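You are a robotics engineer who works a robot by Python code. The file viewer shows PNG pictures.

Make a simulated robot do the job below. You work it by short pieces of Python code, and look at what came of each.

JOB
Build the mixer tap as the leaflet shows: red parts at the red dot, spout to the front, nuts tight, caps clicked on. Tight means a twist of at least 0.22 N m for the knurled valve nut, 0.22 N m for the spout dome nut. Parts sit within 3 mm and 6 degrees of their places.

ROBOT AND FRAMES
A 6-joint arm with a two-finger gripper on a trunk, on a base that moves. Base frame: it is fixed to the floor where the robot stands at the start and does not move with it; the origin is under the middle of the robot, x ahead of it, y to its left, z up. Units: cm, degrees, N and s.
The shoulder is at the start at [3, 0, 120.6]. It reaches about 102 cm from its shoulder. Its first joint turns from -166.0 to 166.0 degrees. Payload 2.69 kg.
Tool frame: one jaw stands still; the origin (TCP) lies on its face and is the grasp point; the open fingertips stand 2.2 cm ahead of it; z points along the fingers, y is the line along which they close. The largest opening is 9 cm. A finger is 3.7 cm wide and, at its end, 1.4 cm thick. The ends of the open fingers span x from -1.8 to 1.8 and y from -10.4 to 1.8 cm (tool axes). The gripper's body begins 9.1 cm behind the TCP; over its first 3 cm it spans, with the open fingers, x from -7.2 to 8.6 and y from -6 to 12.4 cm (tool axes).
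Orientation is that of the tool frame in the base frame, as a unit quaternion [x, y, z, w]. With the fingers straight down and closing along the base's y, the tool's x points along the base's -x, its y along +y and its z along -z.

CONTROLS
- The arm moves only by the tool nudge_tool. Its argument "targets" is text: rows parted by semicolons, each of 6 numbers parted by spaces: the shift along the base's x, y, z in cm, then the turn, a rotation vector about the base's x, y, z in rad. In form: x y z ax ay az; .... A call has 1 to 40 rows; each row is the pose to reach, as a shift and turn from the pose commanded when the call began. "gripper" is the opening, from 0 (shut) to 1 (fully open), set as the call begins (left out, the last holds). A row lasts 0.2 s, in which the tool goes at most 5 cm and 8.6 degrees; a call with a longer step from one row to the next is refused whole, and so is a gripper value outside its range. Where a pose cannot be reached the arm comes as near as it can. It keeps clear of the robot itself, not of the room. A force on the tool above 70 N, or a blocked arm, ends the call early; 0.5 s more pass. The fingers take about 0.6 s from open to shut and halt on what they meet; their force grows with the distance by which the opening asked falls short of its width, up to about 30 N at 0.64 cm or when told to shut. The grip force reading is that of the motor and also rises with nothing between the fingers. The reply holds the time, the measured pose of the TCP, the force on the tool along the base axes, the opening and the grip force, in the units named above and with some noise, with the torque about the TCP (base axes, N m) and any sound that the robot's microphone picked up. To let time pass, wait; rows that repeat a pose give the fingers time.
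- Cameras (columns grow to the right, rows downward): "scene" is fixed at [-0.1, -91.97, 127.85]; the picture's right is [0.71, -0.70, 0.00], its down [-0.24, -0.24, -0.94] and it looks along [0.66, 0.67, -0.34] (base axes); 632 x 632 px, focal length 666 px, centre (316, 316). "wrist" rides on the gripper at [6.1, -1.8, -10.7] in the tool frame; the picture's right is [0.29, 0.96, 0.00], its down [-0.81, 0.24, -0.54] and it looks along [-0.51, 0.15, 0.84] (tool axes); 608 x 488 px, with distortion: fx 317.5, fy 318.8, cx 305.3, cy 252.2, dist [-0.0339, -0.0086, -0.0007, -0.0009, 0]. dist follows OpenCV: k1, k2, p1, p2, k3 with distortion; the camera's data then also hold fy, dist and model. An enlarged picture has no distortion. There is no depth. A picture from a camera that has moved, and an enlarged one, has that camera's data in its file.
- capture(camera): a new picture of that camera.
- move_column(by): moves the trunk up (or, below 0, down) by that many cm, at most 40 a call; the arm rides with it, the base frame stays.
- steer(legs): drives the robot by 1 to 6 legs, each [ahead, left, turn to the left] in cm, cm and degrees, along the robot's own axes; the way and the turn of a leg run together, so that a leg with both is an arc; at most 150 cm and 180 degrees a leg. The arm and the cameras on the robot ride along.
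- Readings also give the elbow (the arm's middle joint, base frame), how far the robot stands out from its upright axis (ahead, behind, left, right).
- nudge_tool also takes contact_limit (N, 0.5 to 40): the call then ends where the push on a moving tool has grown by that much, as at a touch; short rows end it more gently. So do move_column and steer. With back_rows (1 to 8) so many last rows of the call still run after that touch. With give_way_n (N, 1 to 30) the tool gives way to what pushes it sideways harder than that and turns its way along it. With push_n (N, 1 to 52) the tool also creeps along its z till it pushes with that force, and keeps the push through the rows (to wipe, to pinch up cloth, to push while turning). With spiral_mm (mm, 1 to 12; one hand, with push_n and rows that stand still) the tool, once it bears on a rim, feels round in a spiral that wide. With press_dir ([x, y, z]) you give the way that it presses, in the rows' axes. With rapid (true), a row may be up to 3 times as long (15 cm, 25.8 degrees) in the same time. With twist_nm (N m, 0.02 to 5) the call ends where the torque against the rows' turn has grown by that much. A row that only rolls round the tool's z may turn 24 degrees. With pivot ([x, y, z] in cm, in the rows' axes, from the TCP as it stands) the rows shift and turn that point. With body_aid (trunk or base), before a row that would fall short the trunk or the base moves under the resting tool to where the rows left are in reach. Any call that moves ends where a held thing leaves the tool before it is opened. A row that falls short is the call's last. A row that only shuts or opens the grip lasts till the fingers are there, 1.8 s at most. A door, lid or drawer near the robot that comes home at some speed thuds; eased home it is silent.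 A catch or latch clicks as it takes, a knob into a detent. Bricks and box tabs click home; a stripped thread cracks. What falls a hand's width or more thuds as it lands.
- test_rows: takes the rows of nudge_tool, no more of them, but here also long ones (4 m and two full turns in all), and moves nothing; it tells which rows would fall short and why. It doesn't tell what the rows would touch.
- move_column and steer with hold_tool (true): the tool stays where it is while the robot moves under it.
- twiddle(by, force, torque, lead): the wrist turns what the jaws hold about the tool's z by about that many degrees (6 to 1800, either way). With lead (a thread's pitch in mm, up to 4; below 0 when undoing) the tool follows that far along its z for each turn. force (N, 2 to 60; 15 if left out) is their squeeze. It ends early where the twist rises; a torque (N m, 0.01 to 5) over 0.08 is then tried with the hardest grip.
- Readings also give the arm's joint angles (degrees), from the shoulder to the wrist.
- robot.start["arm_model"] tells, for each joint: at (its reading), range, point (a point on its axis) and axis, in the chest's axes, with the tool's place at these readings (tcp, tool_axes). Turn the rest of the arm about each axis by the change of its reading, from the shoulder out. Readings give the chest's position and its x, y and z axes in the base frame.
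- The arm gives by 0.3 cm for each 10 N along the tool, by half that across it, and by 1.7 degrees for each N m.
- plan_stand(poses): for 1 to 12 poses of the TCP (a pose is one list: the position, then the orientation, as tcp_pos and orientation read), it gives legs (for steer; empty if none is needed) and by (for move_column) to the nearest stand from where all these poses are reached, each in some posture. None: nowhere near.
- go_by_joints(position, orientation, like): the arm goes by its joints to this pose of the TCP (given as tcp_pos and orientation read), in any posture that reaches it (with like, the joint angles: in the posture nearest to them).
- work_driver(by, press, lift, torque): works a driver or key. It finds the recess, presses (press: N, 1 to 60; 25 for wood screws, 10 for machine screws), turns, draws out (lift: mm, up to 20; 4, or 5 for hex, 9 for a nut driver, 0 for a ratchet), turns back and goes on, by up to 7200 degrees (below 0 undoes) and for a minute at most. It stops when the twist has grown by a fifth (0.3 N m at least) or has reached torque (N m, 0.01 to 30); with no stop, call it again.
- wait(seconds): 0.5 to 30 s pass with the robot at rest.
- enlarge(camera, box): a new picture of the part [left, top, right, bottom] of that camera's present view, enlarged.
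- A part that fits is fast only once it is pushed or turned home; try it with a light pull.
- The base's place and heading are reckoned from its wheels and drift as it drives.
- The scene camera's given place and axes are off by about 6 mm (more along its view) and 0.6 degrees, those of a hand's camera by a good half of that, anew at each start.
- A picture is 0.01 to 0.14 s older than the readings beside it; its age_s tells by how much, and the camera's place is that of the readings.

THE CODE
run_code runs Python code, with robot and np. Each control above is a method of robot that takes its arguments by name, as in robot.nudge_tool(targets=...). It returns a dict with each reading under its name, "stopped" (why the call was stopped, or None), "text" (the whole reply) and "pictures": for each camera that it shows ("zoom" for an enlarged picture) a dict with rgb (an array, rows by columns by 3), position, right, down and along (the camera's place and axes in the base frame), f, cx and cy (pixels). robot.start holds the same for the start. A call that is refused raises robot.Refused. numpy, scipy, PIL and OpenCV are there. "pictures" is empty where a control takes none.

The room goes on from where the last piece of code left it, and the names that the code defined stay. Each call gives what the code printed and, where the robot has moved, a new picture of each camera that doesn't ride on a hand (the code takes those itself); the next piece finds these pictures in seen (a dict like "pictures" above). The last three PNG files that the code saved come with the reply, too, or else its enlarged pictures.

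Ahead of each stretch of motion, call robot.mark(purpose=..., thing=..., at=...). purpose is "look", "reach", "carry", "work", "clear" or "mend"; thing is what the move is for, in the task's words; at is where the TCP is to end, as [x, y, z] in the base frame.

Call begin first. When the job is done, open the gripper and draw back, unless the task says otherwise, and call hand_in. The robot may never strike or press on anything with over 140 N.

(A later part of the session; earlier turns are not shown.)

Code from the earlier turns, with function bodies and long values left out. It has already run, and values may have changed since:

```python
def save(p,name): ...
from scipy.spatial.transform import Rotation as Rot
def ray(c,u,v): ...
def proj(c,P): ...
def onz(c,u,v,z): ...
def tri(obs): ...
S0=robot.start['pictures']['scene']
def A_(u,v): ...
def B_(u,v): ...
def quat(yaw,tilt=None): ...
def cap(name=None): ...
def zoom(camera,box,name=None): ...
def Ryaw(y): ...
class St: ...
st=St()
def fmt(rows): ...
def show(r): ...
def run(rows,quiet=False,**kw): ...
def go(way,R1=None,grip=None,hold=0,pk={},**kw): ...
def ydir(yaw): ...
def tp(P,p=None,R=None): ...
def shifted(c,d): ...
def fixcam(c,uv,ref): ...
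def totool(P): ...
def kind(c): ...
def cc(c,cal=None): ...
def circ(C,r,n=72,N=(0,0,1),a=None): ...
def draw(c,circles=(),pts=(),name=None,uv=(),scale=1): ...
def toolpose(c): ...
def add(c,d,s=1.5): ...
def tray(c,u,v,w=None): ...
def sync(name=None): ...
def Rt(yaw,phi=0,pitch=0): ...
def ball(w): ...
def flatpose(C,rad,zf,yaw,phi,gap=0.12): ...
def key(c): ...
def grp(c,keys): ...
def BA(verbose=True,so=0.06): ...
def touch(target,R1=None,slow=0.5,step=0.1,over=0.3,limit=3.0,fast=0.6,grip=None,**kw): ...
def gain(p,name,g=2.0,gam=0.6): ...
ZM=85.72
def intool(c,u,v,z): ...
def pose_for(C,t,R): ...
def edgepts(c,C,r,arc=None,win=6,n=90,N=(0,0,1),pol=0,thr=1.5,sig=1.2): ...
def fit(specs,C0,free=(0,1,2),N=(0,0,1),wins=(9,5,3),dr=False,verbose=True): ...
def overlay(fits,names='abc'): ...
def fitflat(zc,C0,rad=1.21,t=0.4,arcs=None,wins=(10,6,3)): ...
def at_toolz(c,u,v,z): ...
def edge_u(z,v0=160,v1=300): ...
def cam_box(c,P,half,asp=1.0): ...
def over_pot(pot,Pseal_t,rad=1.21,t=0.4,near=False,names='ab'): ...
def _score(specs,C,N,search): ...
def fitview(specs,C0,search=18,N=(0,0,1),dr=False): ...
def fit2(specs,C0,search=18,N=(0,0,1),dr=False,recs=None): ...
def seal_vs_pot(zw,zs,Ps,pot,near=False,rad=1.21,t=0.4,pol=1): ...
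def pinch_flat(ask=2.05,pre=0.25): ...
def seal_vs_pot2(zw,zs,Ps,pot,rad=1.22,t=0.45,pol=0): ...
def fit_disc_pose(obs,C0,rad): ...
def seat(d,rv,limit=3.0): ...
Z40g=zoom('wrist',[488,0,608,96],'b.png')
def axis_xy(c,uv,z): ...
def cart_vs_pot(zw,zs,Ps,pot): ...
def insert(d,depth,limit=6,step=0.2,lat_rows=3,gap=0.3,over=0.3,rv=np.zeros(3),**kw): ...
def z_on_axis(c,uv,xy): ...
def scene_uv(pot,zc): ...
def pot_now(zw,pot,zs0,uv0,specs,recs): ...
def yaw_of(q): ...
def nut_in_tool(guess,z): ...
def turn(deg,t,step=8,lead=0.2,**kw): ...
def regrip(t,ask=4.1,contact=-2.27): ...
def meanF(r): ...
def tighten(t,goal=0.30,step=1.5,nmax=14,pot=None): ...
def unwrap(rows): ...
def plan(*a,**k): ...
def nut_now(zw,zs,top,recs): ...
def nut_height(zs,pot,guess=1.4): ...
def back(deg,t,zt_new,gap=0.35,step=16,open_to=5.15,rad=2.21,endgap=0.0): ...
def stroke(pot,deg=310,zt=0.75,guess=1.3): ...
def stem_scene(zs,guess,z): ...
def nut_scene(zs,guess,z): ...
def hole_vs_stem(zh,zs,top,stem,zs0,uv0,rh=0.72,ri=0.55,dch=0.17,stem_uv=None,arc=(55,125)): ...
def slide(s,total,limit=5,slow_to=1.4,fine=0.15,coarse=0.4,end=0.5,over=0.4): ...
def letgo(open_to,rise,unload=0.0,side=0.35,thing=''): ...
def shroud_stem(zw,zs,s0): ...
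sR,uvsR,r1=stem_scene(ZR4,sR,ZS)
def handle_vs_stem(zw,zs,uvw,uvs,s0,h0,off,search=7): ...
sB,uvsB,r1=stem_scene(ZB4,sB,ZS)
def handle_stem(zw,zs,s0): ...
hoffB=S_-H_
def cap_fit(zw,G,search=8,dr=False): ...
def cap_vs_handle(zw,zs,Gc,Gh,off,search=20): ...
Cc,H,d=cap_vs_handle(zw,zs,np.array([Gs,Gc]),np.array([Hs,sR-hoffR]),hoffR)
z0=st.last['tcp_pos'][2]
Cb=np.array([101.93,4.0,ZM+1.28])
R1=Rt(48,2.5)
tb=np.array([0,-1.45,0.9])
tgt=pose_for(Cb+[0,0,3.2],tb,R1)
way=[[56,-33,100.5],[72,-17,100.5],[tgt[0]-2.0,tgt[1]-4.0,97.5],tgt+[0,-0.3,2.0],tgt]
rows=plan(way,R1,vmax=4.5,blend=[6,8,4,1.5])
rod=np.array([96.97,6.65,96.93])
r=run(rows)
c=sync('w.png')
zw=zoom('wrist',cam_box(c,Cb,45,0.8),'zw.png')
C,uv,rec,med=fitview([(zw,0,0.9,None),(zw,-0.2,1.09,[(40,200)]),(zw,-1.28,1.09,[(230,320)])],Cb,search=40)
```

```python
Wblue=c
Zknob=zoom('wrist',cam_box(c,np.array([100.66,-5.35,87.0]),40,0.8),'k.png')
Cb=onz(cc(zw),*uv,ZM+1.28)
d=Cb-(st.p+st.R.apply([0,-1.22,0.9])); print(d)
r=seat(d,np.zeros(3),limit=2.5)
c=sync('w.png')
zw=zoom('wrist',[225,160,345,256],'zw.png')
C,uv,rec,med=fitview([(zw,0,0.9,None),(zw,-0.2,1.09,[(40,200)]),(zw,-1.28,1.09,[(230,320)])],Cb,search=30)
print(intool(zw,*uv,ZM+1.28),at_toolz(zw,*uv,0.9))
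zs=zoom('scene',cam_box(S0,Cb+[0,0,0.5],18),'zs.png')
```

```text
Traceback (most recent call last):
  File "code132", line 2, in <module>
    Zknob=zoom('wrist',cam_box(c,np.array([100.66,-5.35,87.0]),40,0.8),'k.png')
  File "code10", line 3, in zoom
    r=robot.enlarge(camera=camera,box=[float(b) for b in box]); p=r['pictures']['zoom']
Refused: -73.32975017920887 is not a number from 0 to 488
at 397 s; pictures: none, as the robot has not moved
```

```python
Cb=onz(cc(zw),*uv,ZM+1.28)
d=Cb-(st.p+st.R.apply([0,-1.22,0.9])); print(d)
r=seat(d,np.zeros(3),limit=2.5)
c=sync('w.png')
zw=zoom('wrist',[225,160,345,256],'zw.png')
C,uv,rec,med=fitview([(zw,0,0.9,None),(zw,-0.2,1.09,[(40,200)]),(zw,-1.28,1.09,[(230,320)])],Cb,search=30)
print(intool(zw,*uv,ZM+1.28),at_toolz(zw,*uv,0.9))
zs=zoom('scene',cam_box(S0,Cb+[0,0,0.5],18),'zs.png')
```

```text
[ 0.039 -0.01  -3.115]
clock=400.4 tcp_pos=[101.09, 5.01, 87.95] orientation=[-0.406, 0.914, 0.02, -0.009] ft_force=[-0.5, -1.3, 1.9] moment=[0.02, 0.04, -0.02] opening=2.72 grasp_force=0.1 | stopped: stopped in row 13: the force on the tool changed by as much as was asked; the commanded pose now lies on the row's line, as far along as the tool got
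   > joints allow a turn about the tool's z of: [220.0, -120.0]
   > stopped in row 13: the force on the tool changed by as much as was asked; the commanded pose now lies on the row's line, as far along as the tool got
   cmd [101.09   5.01  87.95]
[-0.013 -1.183  0.932] [ 0.004 -1.185  0.9  ]
at 400 s; pictures: scene, w.png, zw.png, zs.png
```

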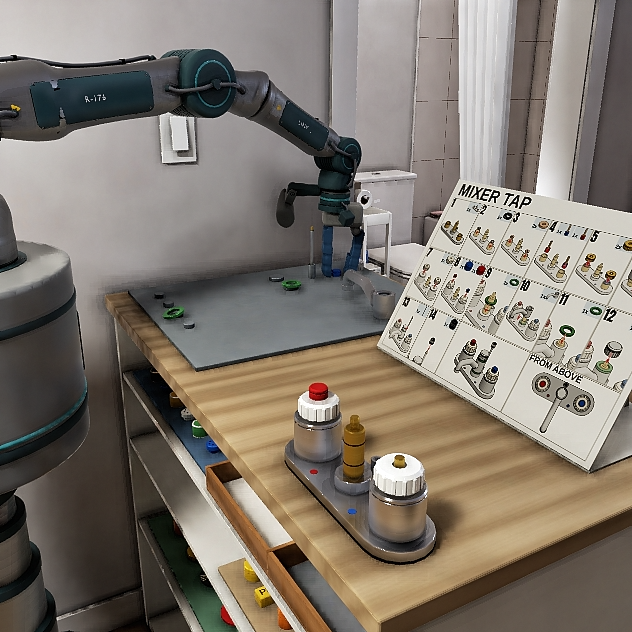

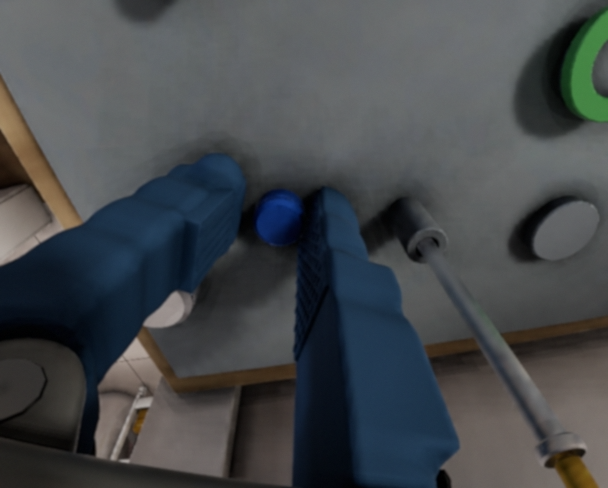

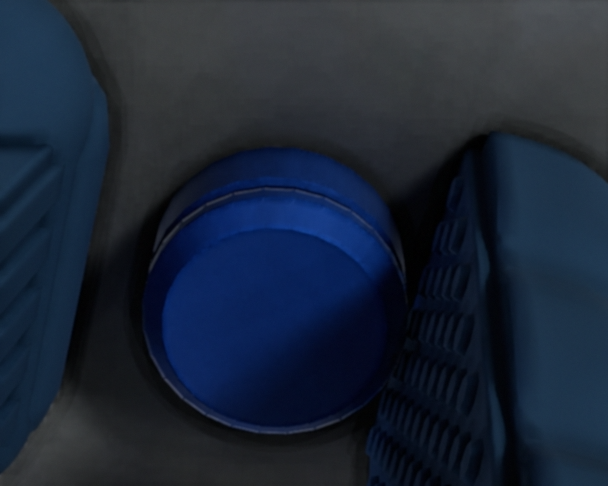

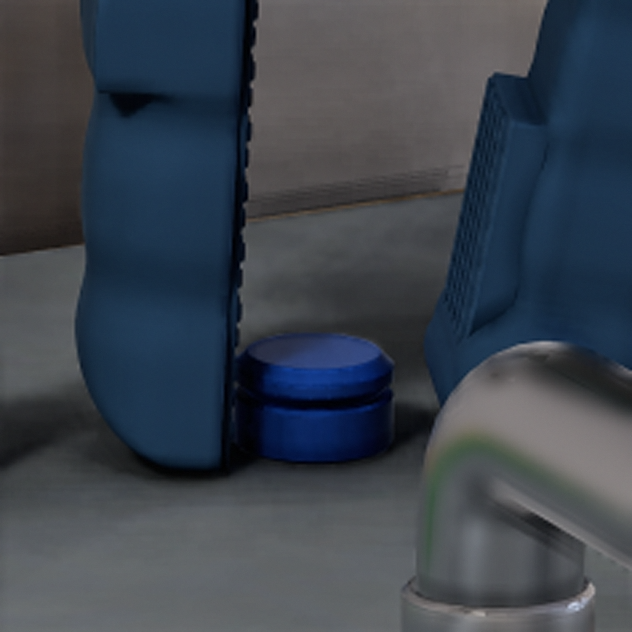

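```python
Wrod=c
Zrod=zoom('wrist',[380,170,608,488-130],'rod.png')
r=run([[0,0,0,0,0,0]]*3,gripper=1.6/9)
c=sync()
zw=zoom('wrist',[225,160,345,256],'zw.png')
C,uv,rec,med=fitview([(zw,0,0.9,None),(zw,-0.2,1.09,[(40,200)]),(zw,-1.28,1.09,[(230,320)])],st.p+st.R.apply([0,-1.1,0.9]),search=20)
t_cap=at_toolz(zw,*uv,0.9); print(t_cap,med)
assert 1.85<r['opening']<2.2 and r['grasp_force']>10
R1=Rt(37,1.0); tgt=pose_for(sB+[0,0,1.3+1.1],t_cap,R1)
way=[st.p+[0,0,7],[97,-1,98.5],[72,-18,100.5],[50,-52,100.5],[tgt[0]+0.8,tgt[1]+0.8,99.6],tgt]
rows=plan(way,R1,vmax=4.2,blend=[3,3,10,6,2],amax=1.2,rot_span=(0.2,0.9)); print(len(rows), robot.test_rows(targets=fmt(rows))['text'][:300])
for q in rows[:9]:
    p=st.p+q[:3]; R=Rot.from_rotvec(q[3:])*st.R; print(p.round(1),R.inv().apply(rod-p).round(1))
for q in rows[-7:]:
    p=st.p+q[:3]; R=Rot.from_rotvec(q[3:])*st.R; print(p.round(1),R.inv().apply(np.array([45.37,-52.3,95.3])-p).round(1))
```

```text
clock=401.4 tcp_pos=[101.11, 5.05, 87.95] orientation=[-0.408, 0.913, 0.019, -0.01] ft_force=[-0.2, -0.2, 2.8] moment=[0.0, -0.01, 0.05] opening=2.02 grasp_force=20.0 | stopped: None
   > mean force: [-0.64, -0.14, 2.13]
   > joints allow a turn about the tool's z of: [220.0, -120.0]
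   cmd [101.141   4.928  87.978]
[-0.008 -1.069  0.9  ] 1.0770402876943266
27 every row is in reach
[101.1   5.   88.5] [ 1.5  4.6 -8.2]
[101.1   5.   90.3] [ 1.5  4.5 -6.5]
[101.    4.8  93.2] [ 1.4  4.4 -3.6]
[99.6  2.8 96.2] [-1.1  4.6 -0.5]
[97.4 -0.2 97.9] [-4.8  4.8  1.2]
[94.4 -2.8 98.7] [-8.8  4.3  1.9]
[91.  -5.1 99. ] [-12.7   3.4   2.2]
[87.6 -7.4 99.2] [-16.6   2.6   2.4]
[84.3 -9.7 99.5] [-20.6   2.    2.6]
[ 53.3 -46.9 100.5] [9.6 0.6 5.2]
[ 51.  -50.2 100.4] [5.7 1.7 5.2]
[ 48.4 -53.4 100.3] [1.7 2.6 5. ]
[ 45.5 -56.2  99.9] [-2.3  3.1  4.6]
[ 43.5 -58.1  99.1] [-5.   3.4  3.8]
[ 42.7 -58.8  97.7] [-6.   3.6  2.4]
[ 42.5 -59.   97.1] [-6.3  3.6  1.9]
at 401 s; pictures: scene, rod.png, zw.png
```

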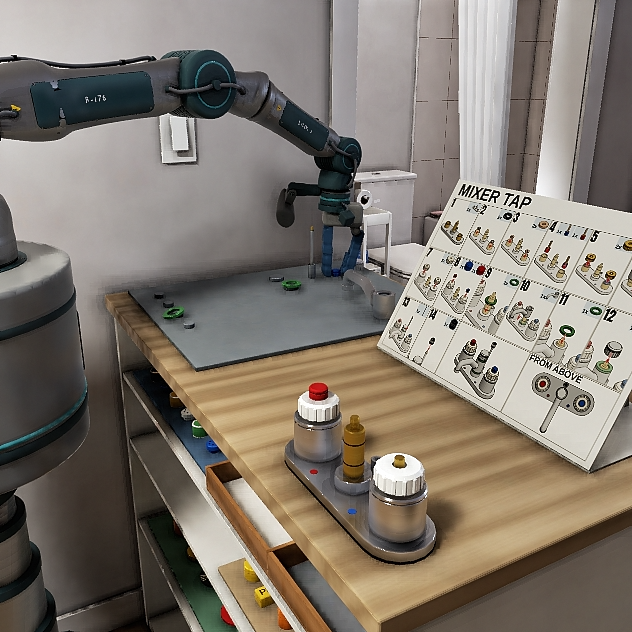

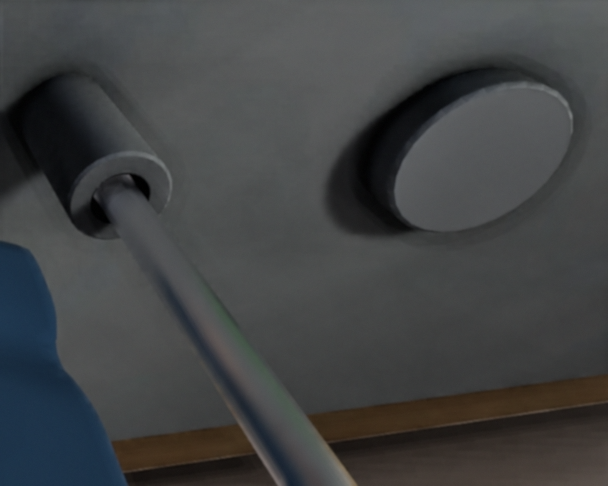

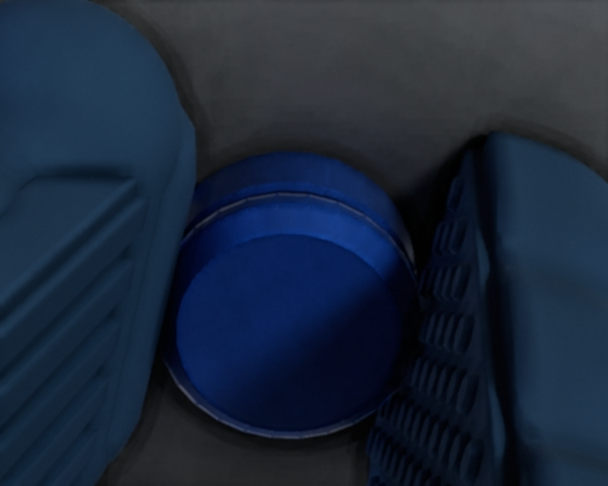

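```python
robot.mark(purpose='carry',thing='blue cap',at=[float(x) for x in pose_for([sB[0],sB[1],93.03+1.3],t_cap,R1)])
r=run(rows)
c=sync('w.png')
zw=zoom('wrist',[215,130,355,262],'zw.png')
zs=zoom('scene',cam_box(S0,sB+[0,0,0.6],46),'zs.png')
Gc=st.p+st.R.apply(t_cap)
Cc,H,d=cap_vs_handle(zw,zs,Gc,sB-hoffB,hoffB,search=30)
```

```text
clock=408.0 tcp_pos=[42.39, -58.88, 97.44] orientation=[-0.317, 0.948, 0.011, -0.004] ft_force=[-0.6, -0.2, -0.1] moment=[0.04, 0.02, 0.04] opening=1.96 grasp_force=17.6 | stopped: None
   > joints allow a turn about the tool's z of: [280.0, -60.0]
   cmd [ 42.548 -58.978  97.149]
fit2 [ 43.093 -59.894  96.254] miss 0.034 [([321.4, 202.0], 1.27, 0.0), ([290.0, 348.2], 1.13, 0.0)]
fit2 [ 43.098 -59.863  93.107] miss 0.082 [([313.4, 405.4], 1.47, 0.0), ([304.8, 244.1], 1.38, 0.0)]
stem tip - cap mouth [-0.002  0.057 -1.072]
at 408 s; pictures: scene, zs.png, a.png, b.png
```

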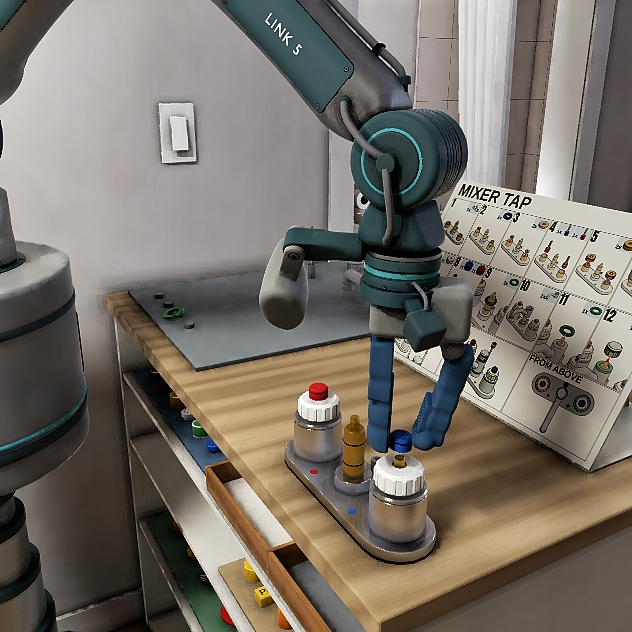

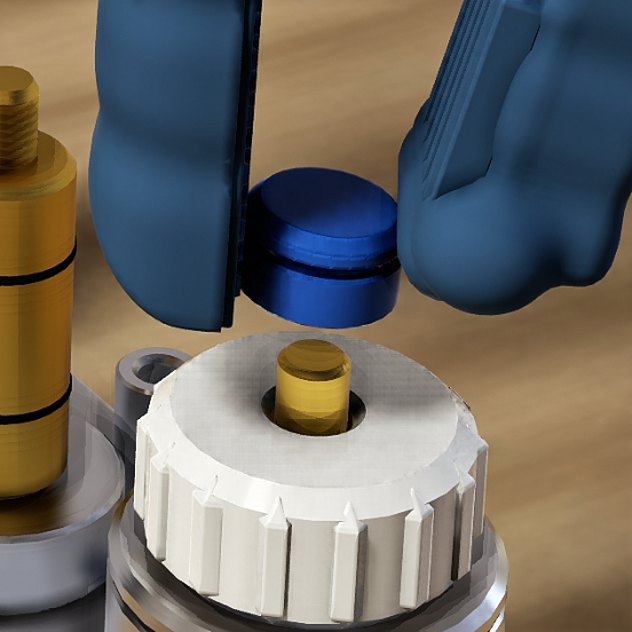

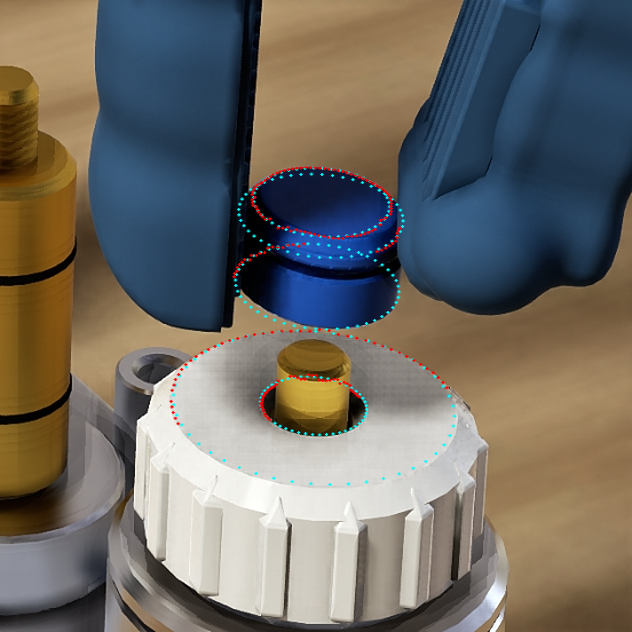

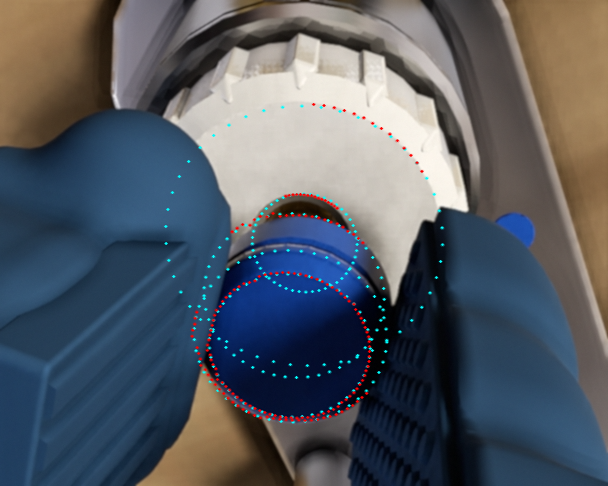

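```python
robot.mark(purpose='work',thing='blue cap',at=[float(x) for x in st.p+d+[0,0,-0.8]])
dd=d.copy(); dd[:2]=[-0.02,0.05]
r=insert(dd,0.8,limit=6,step=0.12,gap=0.2,over=0.3)
c=sync()
zw=zoom('wrist',[215,130,355,262],'zw.png')
zs=zoom('scene',cam_box(S0,sB+[0,0,0.6],46),'zs.png')
```

```text
clock=411.4 tcp_pos=[42.57, -58.86, 95.67] orientation=[-0.318, 0.948, 0.008, -0.003] ft_force=[1.5, -0.8, 1.6] moment=[-0.04, -0.04, -0.02] opening=1.96 grasp_force=17.5 | stopped: stopped in row 14: the force on the tool changed by as much as was asked; the commanded pose now lies on the row's line, as far along as the tool got
   > joints allow a turn about the tool's z of: [280.0, -60.0]
   > stopped in row 14: the force on the tool changed by as much as was asked; the commanded pose now lies on the row's line, as far along as the tool got
   cmd [ 42.57 -58.86  95.67]
   went down 1.77 past the mouth 0.7
at 411 s; pictures: scene, zw.png, zs.png
```

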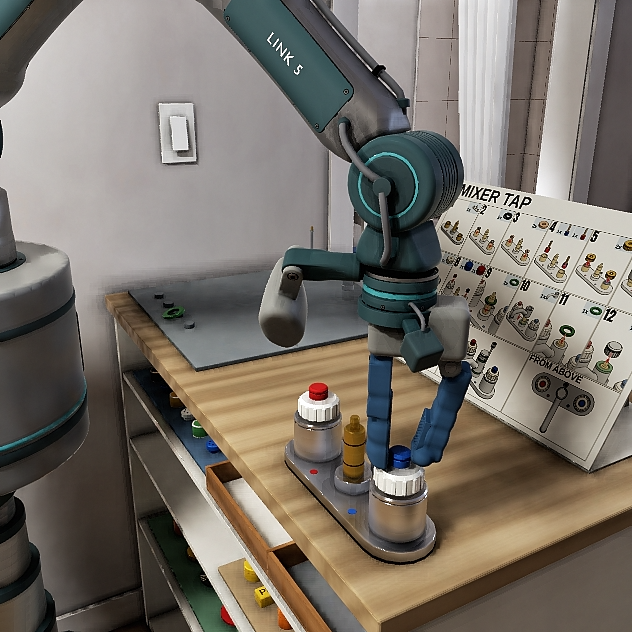

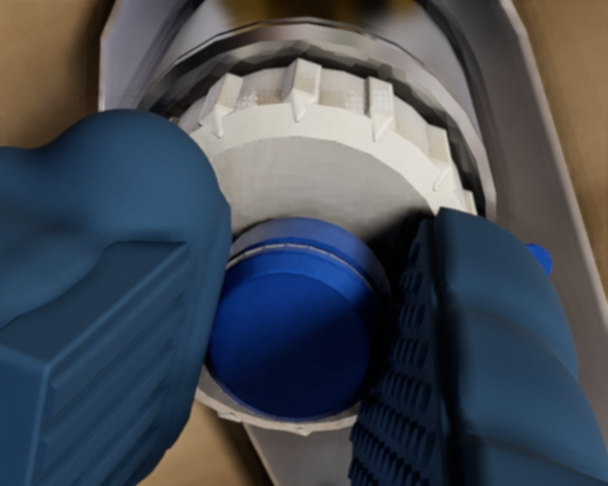

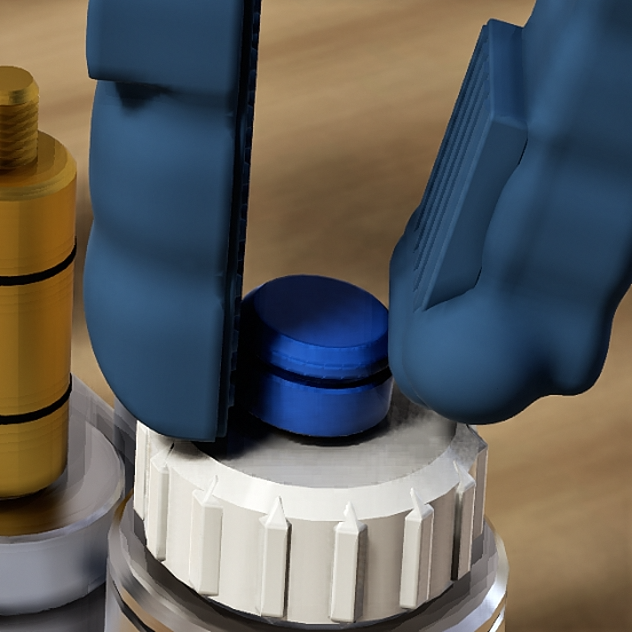

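```python
r=run([[0,0,-0.08*i,0,0,0] for i in range(1,7)],contact_limit=10)
c=sync()
zw=zoom('wrist',[215,130,355,262],'zw.png')
zs=zoom('scene',cam_box(S0,sB+[0,0,0.6],46),'zs.png')
```

```text
clock=412.9 tcp_pos=[42.55, -58.88, 95.65] orientation=[-0.319, 0.948, 0.004, -0.002] ft_force=[3.1, -0.6, 10.1] moment=[-0.16, -0.18, -0.02] opening=1.96 grasp_force=16.9 | stopped: None
   > joints allow a turn about the tool's z of: [280.0, -60.0]
   > heard: snap
   cmd [ 42.624 -59.106  95.187]
at 413 s; pictures: scene, zw.png, zs.png
```

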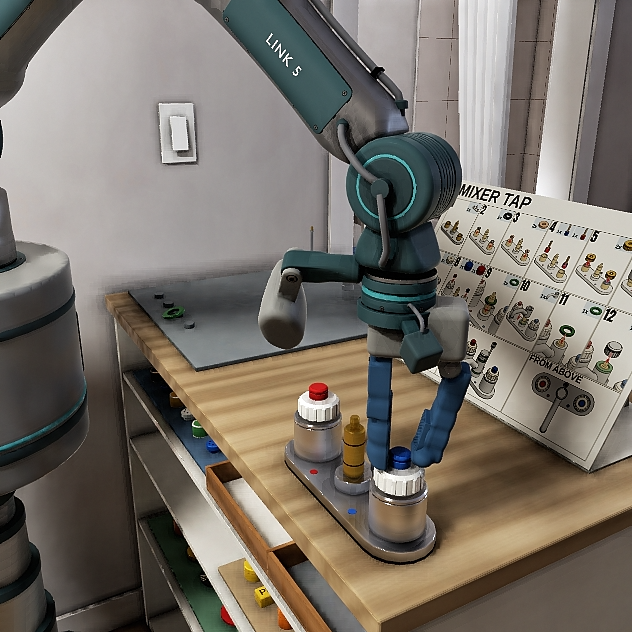

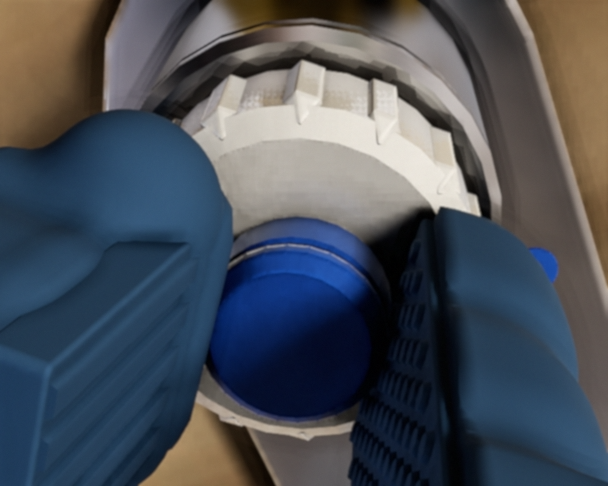

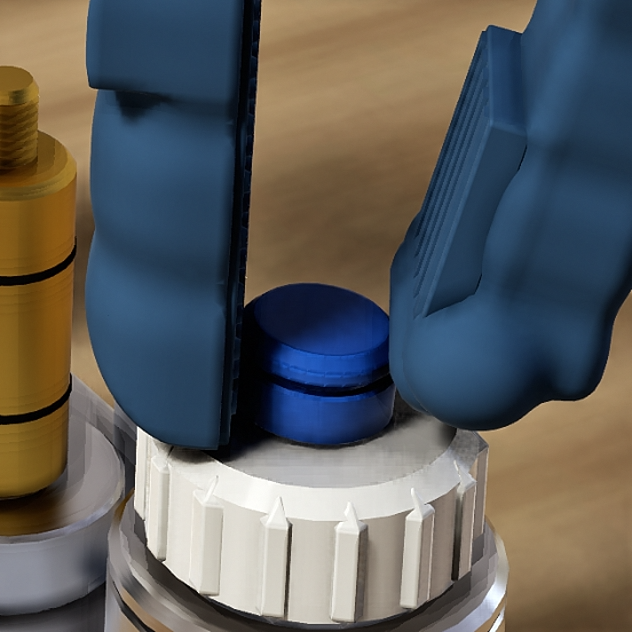

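```python
r=run([[0,0,z,0,0,0] for z in (0.15,0.28,0.38,0.46)])
c=sync()
zs=zoom('scene',cam_box(S0,sB+[0,0,0.6],46),'zs.png')
# planning pictures for the green rings
zg=zoom('scene',cam_box(S0,np.array([61,5.7,86.5]),22),'zg.png')
zl=zoom('scene',[440,260,632,400],'zl.png')
```

```text
clock=413.7 tcp_pos=[42.55, -58.88, 95.67] orientation=[-0.318, 0.948, 0.006, -0.002] ft_force=[2.9, -1.4, 1.8] moment=[-0.11, -0.1, 0.05] opening=1.96 grasp_force=17.1 | stopped: None
   > joints allow a turn about the tool's z of: [280.0, -60.0]
   cmd [ 42.6   -59.081  95.987]
at 414 s; pictures: scene, zs.png, zg.png, zl.png
```

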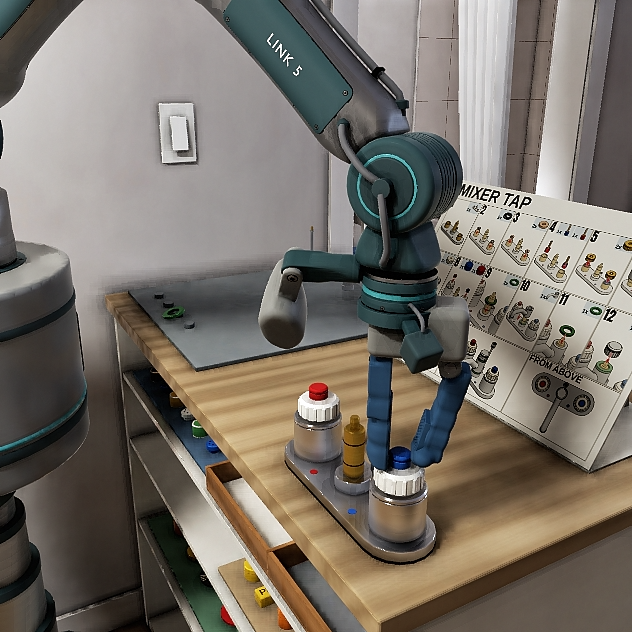

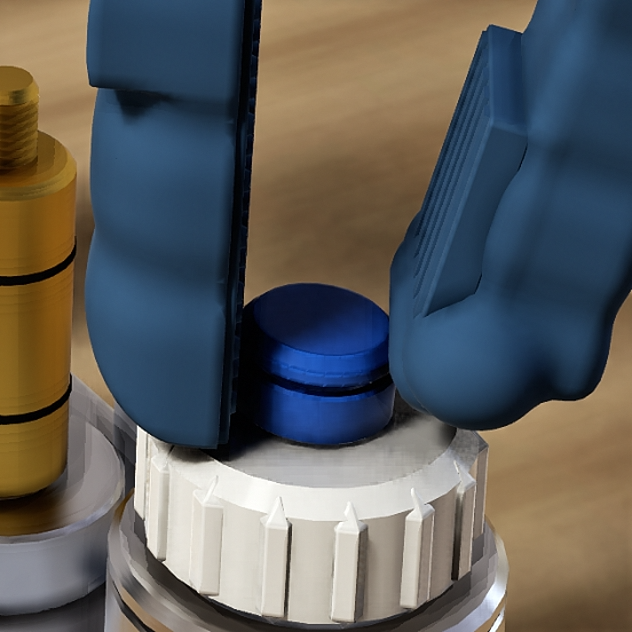

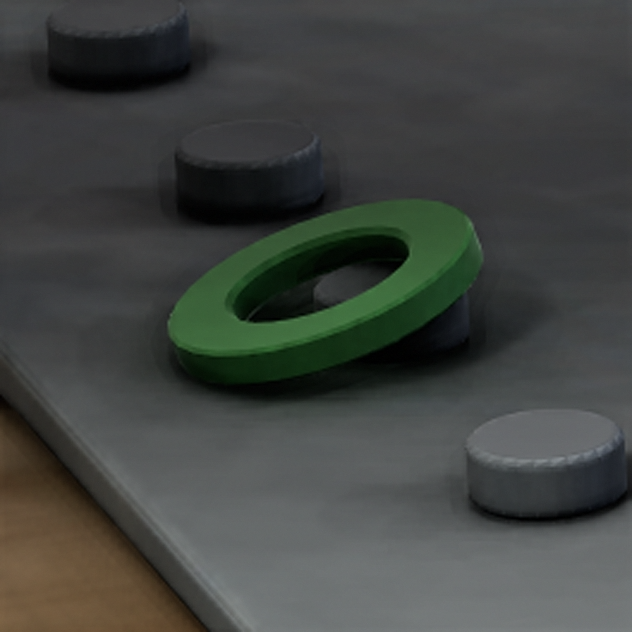

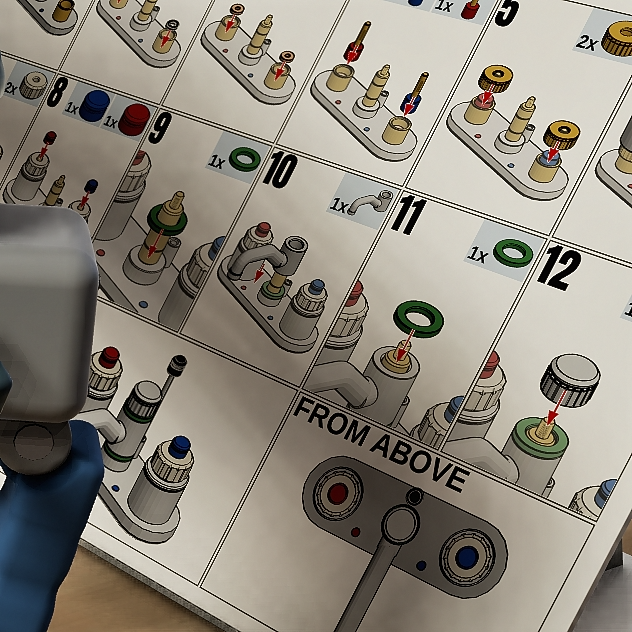

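```python
r=run([[0,0,z,0,0,0] for z in (0.08,0.16,0.24)],contact_limit=4)
c=sync()
zs=zoom('scene',cam_box(S0,sB+[0,0,0.6],46),'zs.png')
save(Z40g,'zgw.png')
```

```text
clock=414.6 tcp_pos=[42.63, -58.88, 95.73] orientation=[-0.318, 0.948, 0.006, -0.003] ft_force=[4.1, -3.1, -0.3] moment=[-0.14, -0.08, 0.03] opening=1.89 grasp_force=15.2 | stopped: None
   > joints allow a turn about the tool's z of: [280.0, -60.0]
   cmd [ 42.652 -58.98   95.89 ]
at 415 s; pictures: scene, zs.png, zgw.png
```

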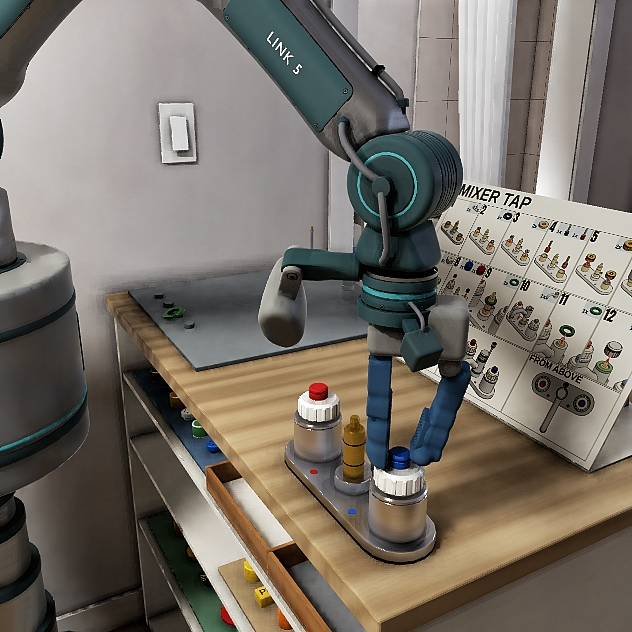

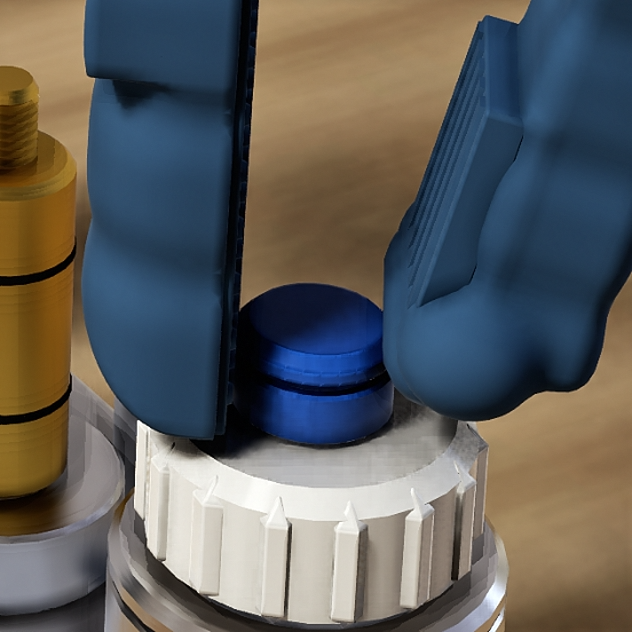

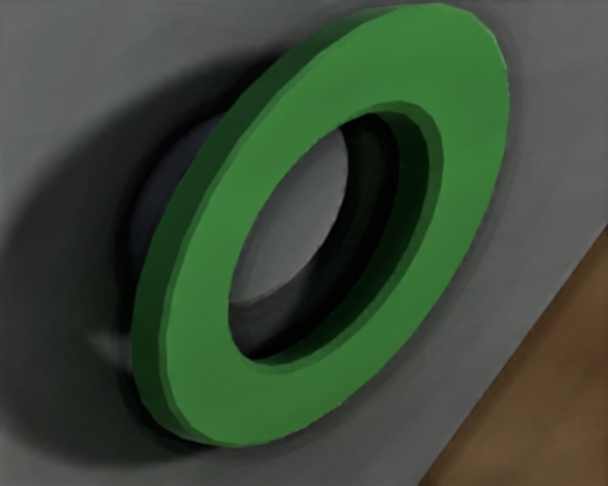

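```python
letgo(3.2,3.6,thing='blue cap')
Zpost=zoom('scene',cam_box(S0,np.array([45.37,-52.3,91.5]),52),'zp.png')
Wpost=st.c; save(Wpost,'wp.png')
print([ (w,ball(w).round(2)) for w in (2.0,3.8,4.0,4.6,0.6)])
Cg=np.array([88.34,3.71,86.9]); R1=Rt(42,2.0)
tg=np.array([0,-2.25,0.9])
tgt=pose_for(Cg+[0,0,3.3],tg,R1); print(tgt)
way=[[48,-53,101],[68,-22,100.5],tgt+[-1.2,-1.8,4.0],tgt]
rows=plan(way,R1,vmax=4.5,blend=[4,10,3]); print(len(rows), robot.test_rows(targets=fmt(rows))['text'][:300])
for q in rows[:7]:
    p=st.p+q[:3]; R=Rot.from_rotvec(q[3:])*st.R; print(p.round(1),R.inv().apply(np.array([45.37,-52.3,95.3])-p).round(1))
```

```text
clock=416.9 tcp_pos=[42.24, -58.59, 99.6] orientation=[-0.319, 0.948, 0.005, -0.003] ft_force=[-0.1, -0.3, 0.5] moment=[0.01, 0.0, 0.01] opening=3.2 grasp_force=0.0 | stopped: None
   > joints allow a turn about the tool's z of: [280.0, -60.0]
   cmd [ 42.278 -58.685  99.345]
[(2.0, array([ 0.  , -2.7 ,  1.02])), (3.8, array([ 0.  , -4.5 ,  1.26])), (4.0, array([ 0.  , -4.7 ,  1.27])), (4.6, array([ 0.  , -5.3 ,  1.26])), (0.6, array([ 0.  , -1.3 ,  0.58]))]
[86.856  5.358 91.178]
21 every row is in reach
[ 42.9 -58.1  99.7] [-5.5  3.1  4.4]
[ 44.5 -56.5 100.1] [-3.2  2.7  4.8]
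[ 47.2 -53.6 100.7] [0.6 2.1 5.4]
[ 49.9 -50.1 100.9] [4.9 0.9 5.7]
[ 52.3 -46.4 100.9] [ 9.1 -0.5  5.6]
[ 54.7 -42.7 100.8] [13.3 -1.9  5.5]
[ 57.1 -38.9 100.8] [17.5 -3.2  5.4]
at 417 s; pictures: scene, zp.png, wp.png
```

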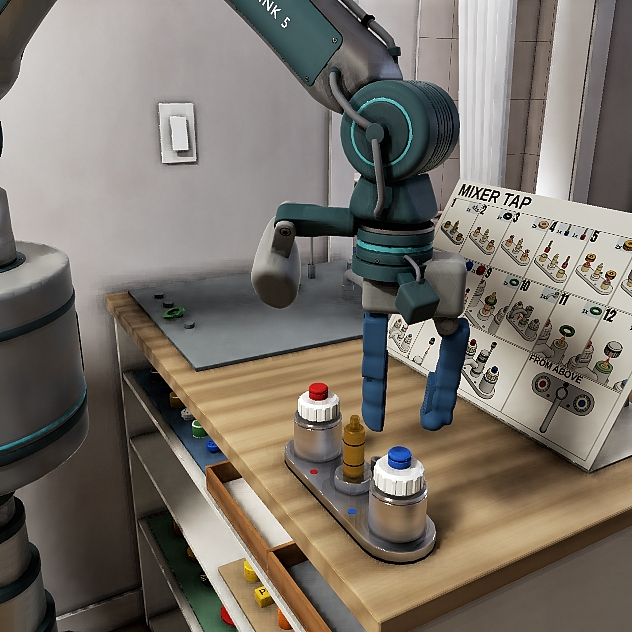

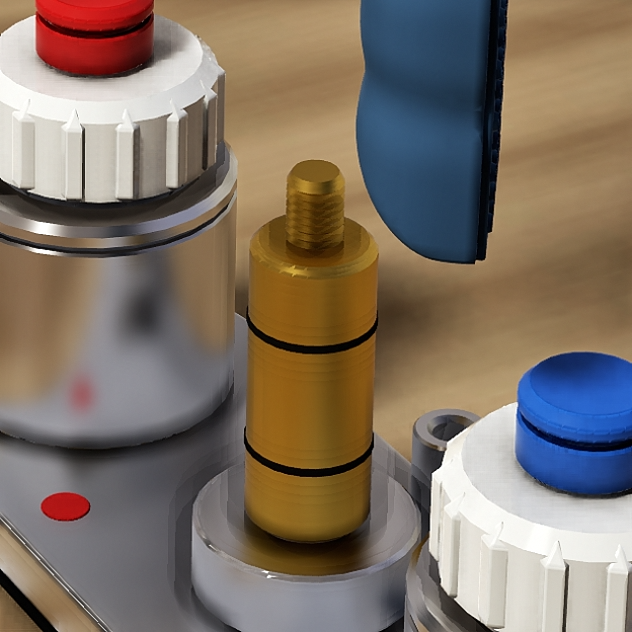

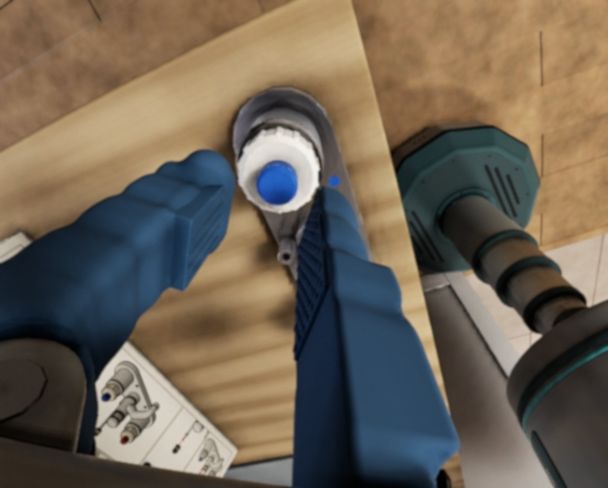

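```python
PX=np.array([45.37,-52.3])
def zaxis(c,u,v,xy):
    o,dv=ray(cc(c),u,v); s=((xy-o[:2])@dv[:2])/(dv[:2]@dv[:2]); P=o+s*dv; return P, s/cc(c)['f']
for nm,u,v in [('tip',316,174),('shoulder',314,243),('sh_low',314,252),('o1',312,322),('o2',309,443),('collar',307,521),('tube',447,432)]:
    P,s=zaxis(Zpost,u,v,PX); print(nm,P.round(2),'cm/px',round(s,4))
robot.mark(purpose='reach',thing='green ring',at=[float(x) for x in pose_for(Cg,[0,-1.95,0.95],R1)])
r=run(rows,gripper=4.6/9)
c=sync('w.png')
zw=zoom('wrist',cam_box(c,Cg,62,0.8),'zw.png')
zs=zoom('scene',cam_box(S0,Cg+[0,0,1],22),'zs.png')
```

```text
tip [ 45.33 -52.25  94.24] cm/px 0.0171
shoulder [ 45.33 -52.25  92.92] cm/px 0.0173
sh_low [ 45.33 -52.25  92.74] cm/px 0.0173
o1 [ 45.33 -52.25  91.38] cm/px 0.0175
o2 [ 45.33 -52.25  88.99] cm/px 0.0178
collar [ 45.33 -52.25  87.41] cm/px 0.018
tube [ 46.83 -54.09  89.37] cm/px 0.0177
clock=422.2 tcp_pos=[86.72, 5.54, 91.17] orientation=[-0.355, 0.934, 0.019, -0.005] ft_force=[0.1, -0.2, 1.2] moment=[-0.01, 0.01, 0.02] opening=4.6 grasp_force=0.0 | stopped: None
   > joints allow a turn about the tool's z of: [210.0, -130.0]
   cmd [86.856  5.358 91.178]
at 422 s; pictures: scene, w.png, zw.png, zs.png
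```

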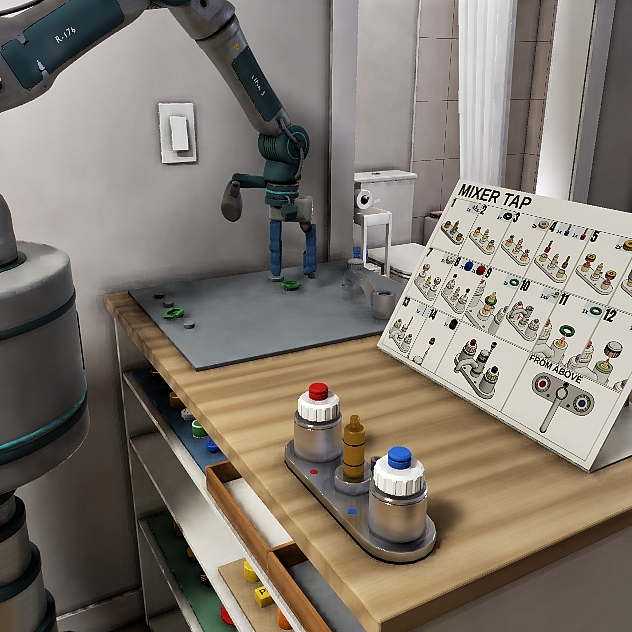

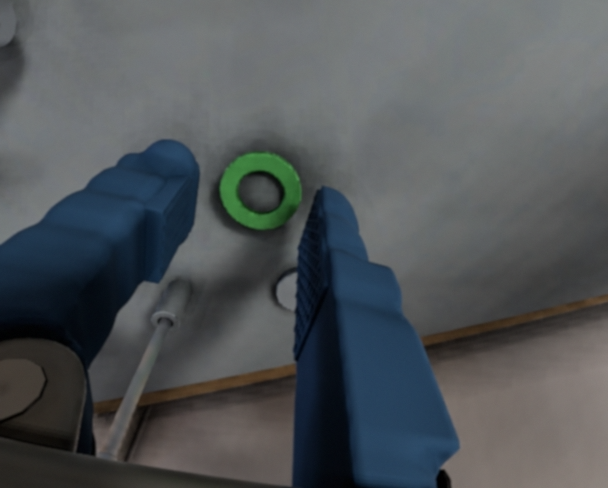

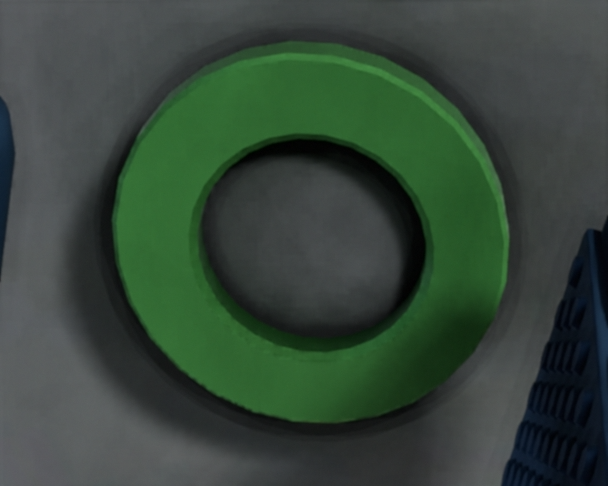

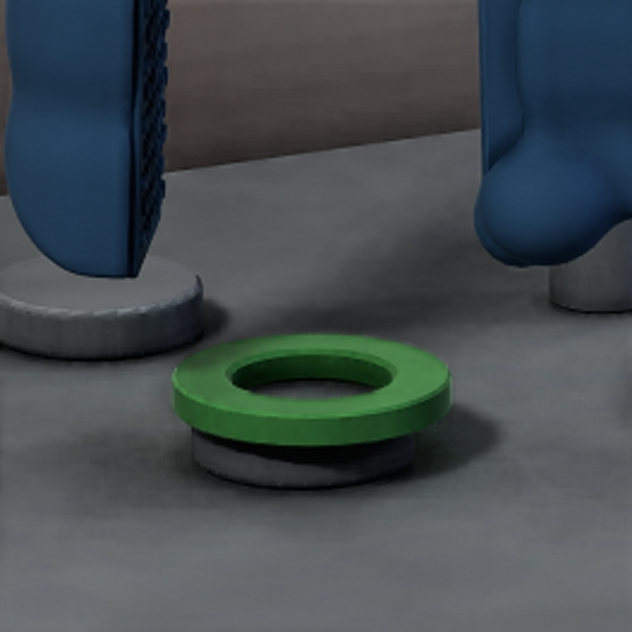

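```python
recs=[]
Gw=onz(cc(zw),311,242,86.95); Gs=onz(cc(zs),312,376,86.95)
Co=fit2([(zw,0,1.92,None),(zs,0,1.92,None)],np.array([Gw,Gs]),recs=recs,dr=True,search=8)
Ci=fit2([(zw,0,1.2,None),(zs,0,1.2,None)],np.array([Gw,Gs]),recs=recs,dr=True,search=8)
overlay(recs)
for z in (86.9,86.95,87.0): print(intool(zw,*proj(cc(zw),recs[0][1]),z))
```

```text
fit2 [88.33   3.772 86.976] miss 0.015 [([308.2, 251.9], 0.59, np.float64(0.04)), ([312.1, 376.8], 0.39, np.float64(0.069))]
fit2 [88.287  3.726 87.047] miss 0.027 [([307.7, 248.8], 0.96, np.float64(-0.016)), ([311.7, 373.3], 0.28, np.float64(0.025))]
[-0.302 -2.329  4.23 ]
[-0.28  -2.328  4.18 ]
[-0.259 -2.326  4.13 ]
at 422 s; pictures: a.png, b.png
```

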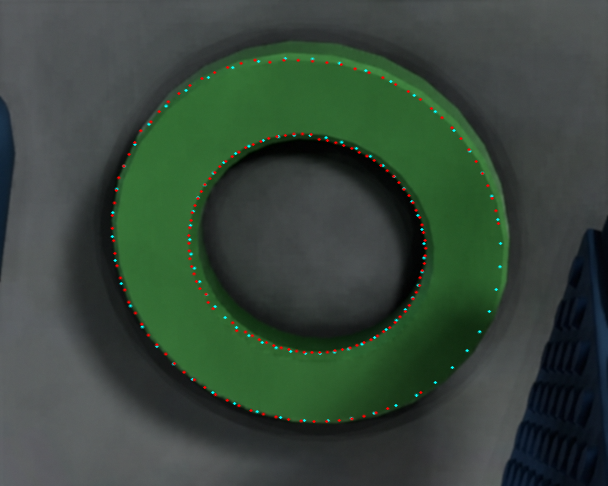

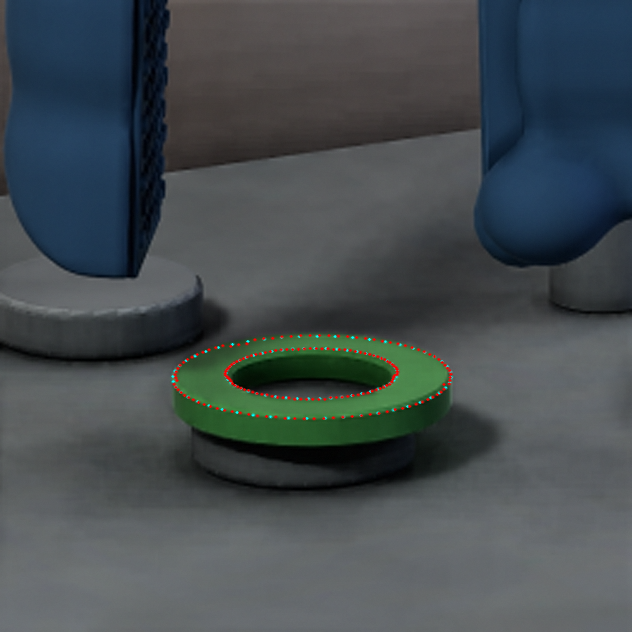

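```python
Cg=onz(cc(zw),*proj(cc(zw),recs[0][1]),86.97)
R1=Rt(42,0); tgt=pose_for(Cg,[0,-2.17,1.04],R1); d=tgt-st.p; rv=(R1*st.R.inv()).as_rotvec(); print(d,np.degrees(rv))
zs_=np.r_[0.5,1.1,1.7,2.3,2.7,2.95,-d[2]]
r=run([np.r_[d[:2]*min(1,(i+1)/3),-z,rv*min(1,(i+1)/3)] for i,z in enumerate(zs_)],contact_limit=3)
c=sync('w.png')
zw=zoom('wrist',cam_box(c,Cg,85,0.8),'zw.png')
zs=zoom('scene',cam_box(S0,Cg,22),'zs.png')
C,uv,rec,med=fitview([(zw,0,1.96,None),(zw,0,1.2,None)],Cg,search=20); print(intool(zw,*uv,86.97),med)
```

```text
[ 0.203  0.179 -3.202] [-1.617 -1.357  0.167]
clock=424.6 tcp_pos=[86.92, 5.61, 88.06] orientation=[-0.356, 0.934, 0.003, -0.001] ft_force=[1.0, 0.5, 0.0] moment=[0.01, 0.06, 0.01] opening=4.6 grasp_force=0.0 | stopped: stopped in row 7: the force on the tool changed by as much as was asked; the commanded pose now lies on the row's line, as far along as the tool got
   > joints allow a turn about the tool's z of: [210.0, -130.0]
   > stopped in row 7: the force on the tool changed by as much as was asked; the commanded pose now lies on the row's line, as far along as the tool got
   cmd [86.92  5.61 88.06]
[ 0.022 -2.137  1.026] 0.9876602223167658
at 425 s; pictures: scene, w.png, zw.png, zs.png
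```

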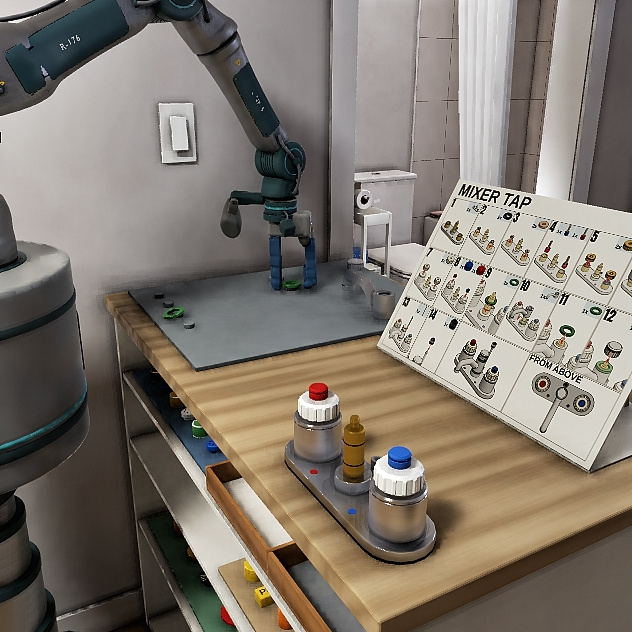

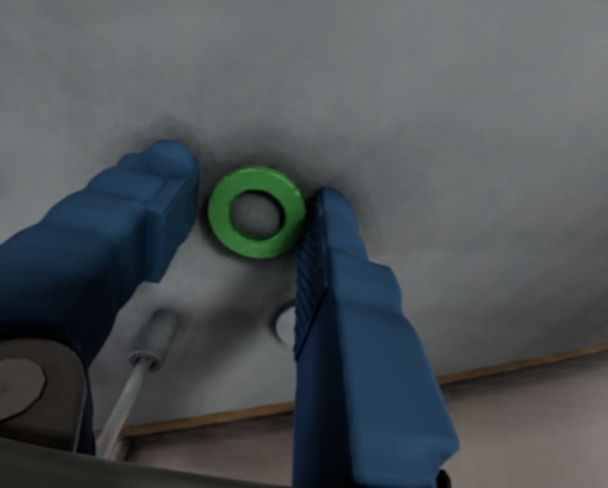

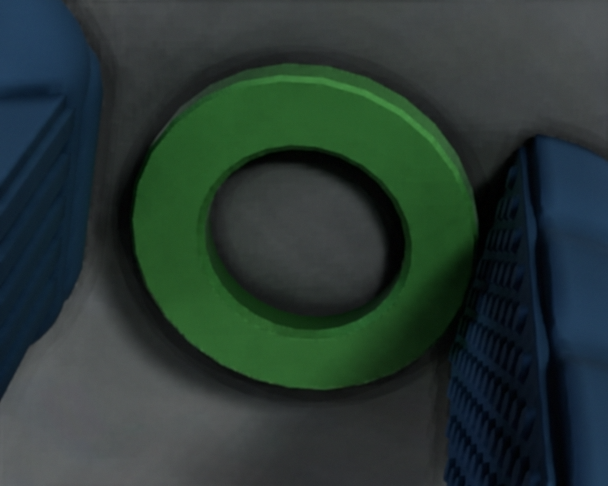

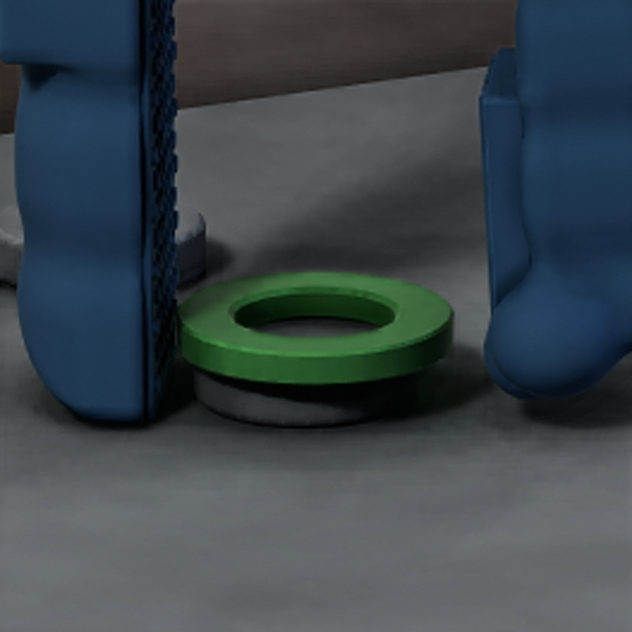

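```python
r=run([[0,0,0,0,0,0]]*3,gripper=3.55/9)
c=sync()
zw=zoom('wrist',cam_box(c,Cg,85,0.8),'zw.png')
zs=zoom('scene',cam_box(S0,Cg,22),'zs.png')
C,uv,rec,med=fitview([(zw,0,1.96,None),(zw,0,1.2,None)],Cg,search=20); t_ring=intool(zw,*uv,86.97); print(t_ring,med)
```

```text
clock=425.6 tcp_pos=[87.04, 5.53, 88.0] orientation=[-0.356, 0.934, 0.003, -0.001] ft_force=[0.3, -1.0, 1.5] moment=[0.02, 0.0, -0.03] opening=3.88 grasp_force=14.7 | stopped: None
   > mean force: [0.32, 0.16, 1.01]
   > joints allow a turn about the tool's z of: [210.0, -130.0]
   cmd [86.969  5.422 88.004]
[-0.025 -1.971  1.064] 0.9614930302342259
at 426 s; pictures: scene, zw.png, zs.png
```

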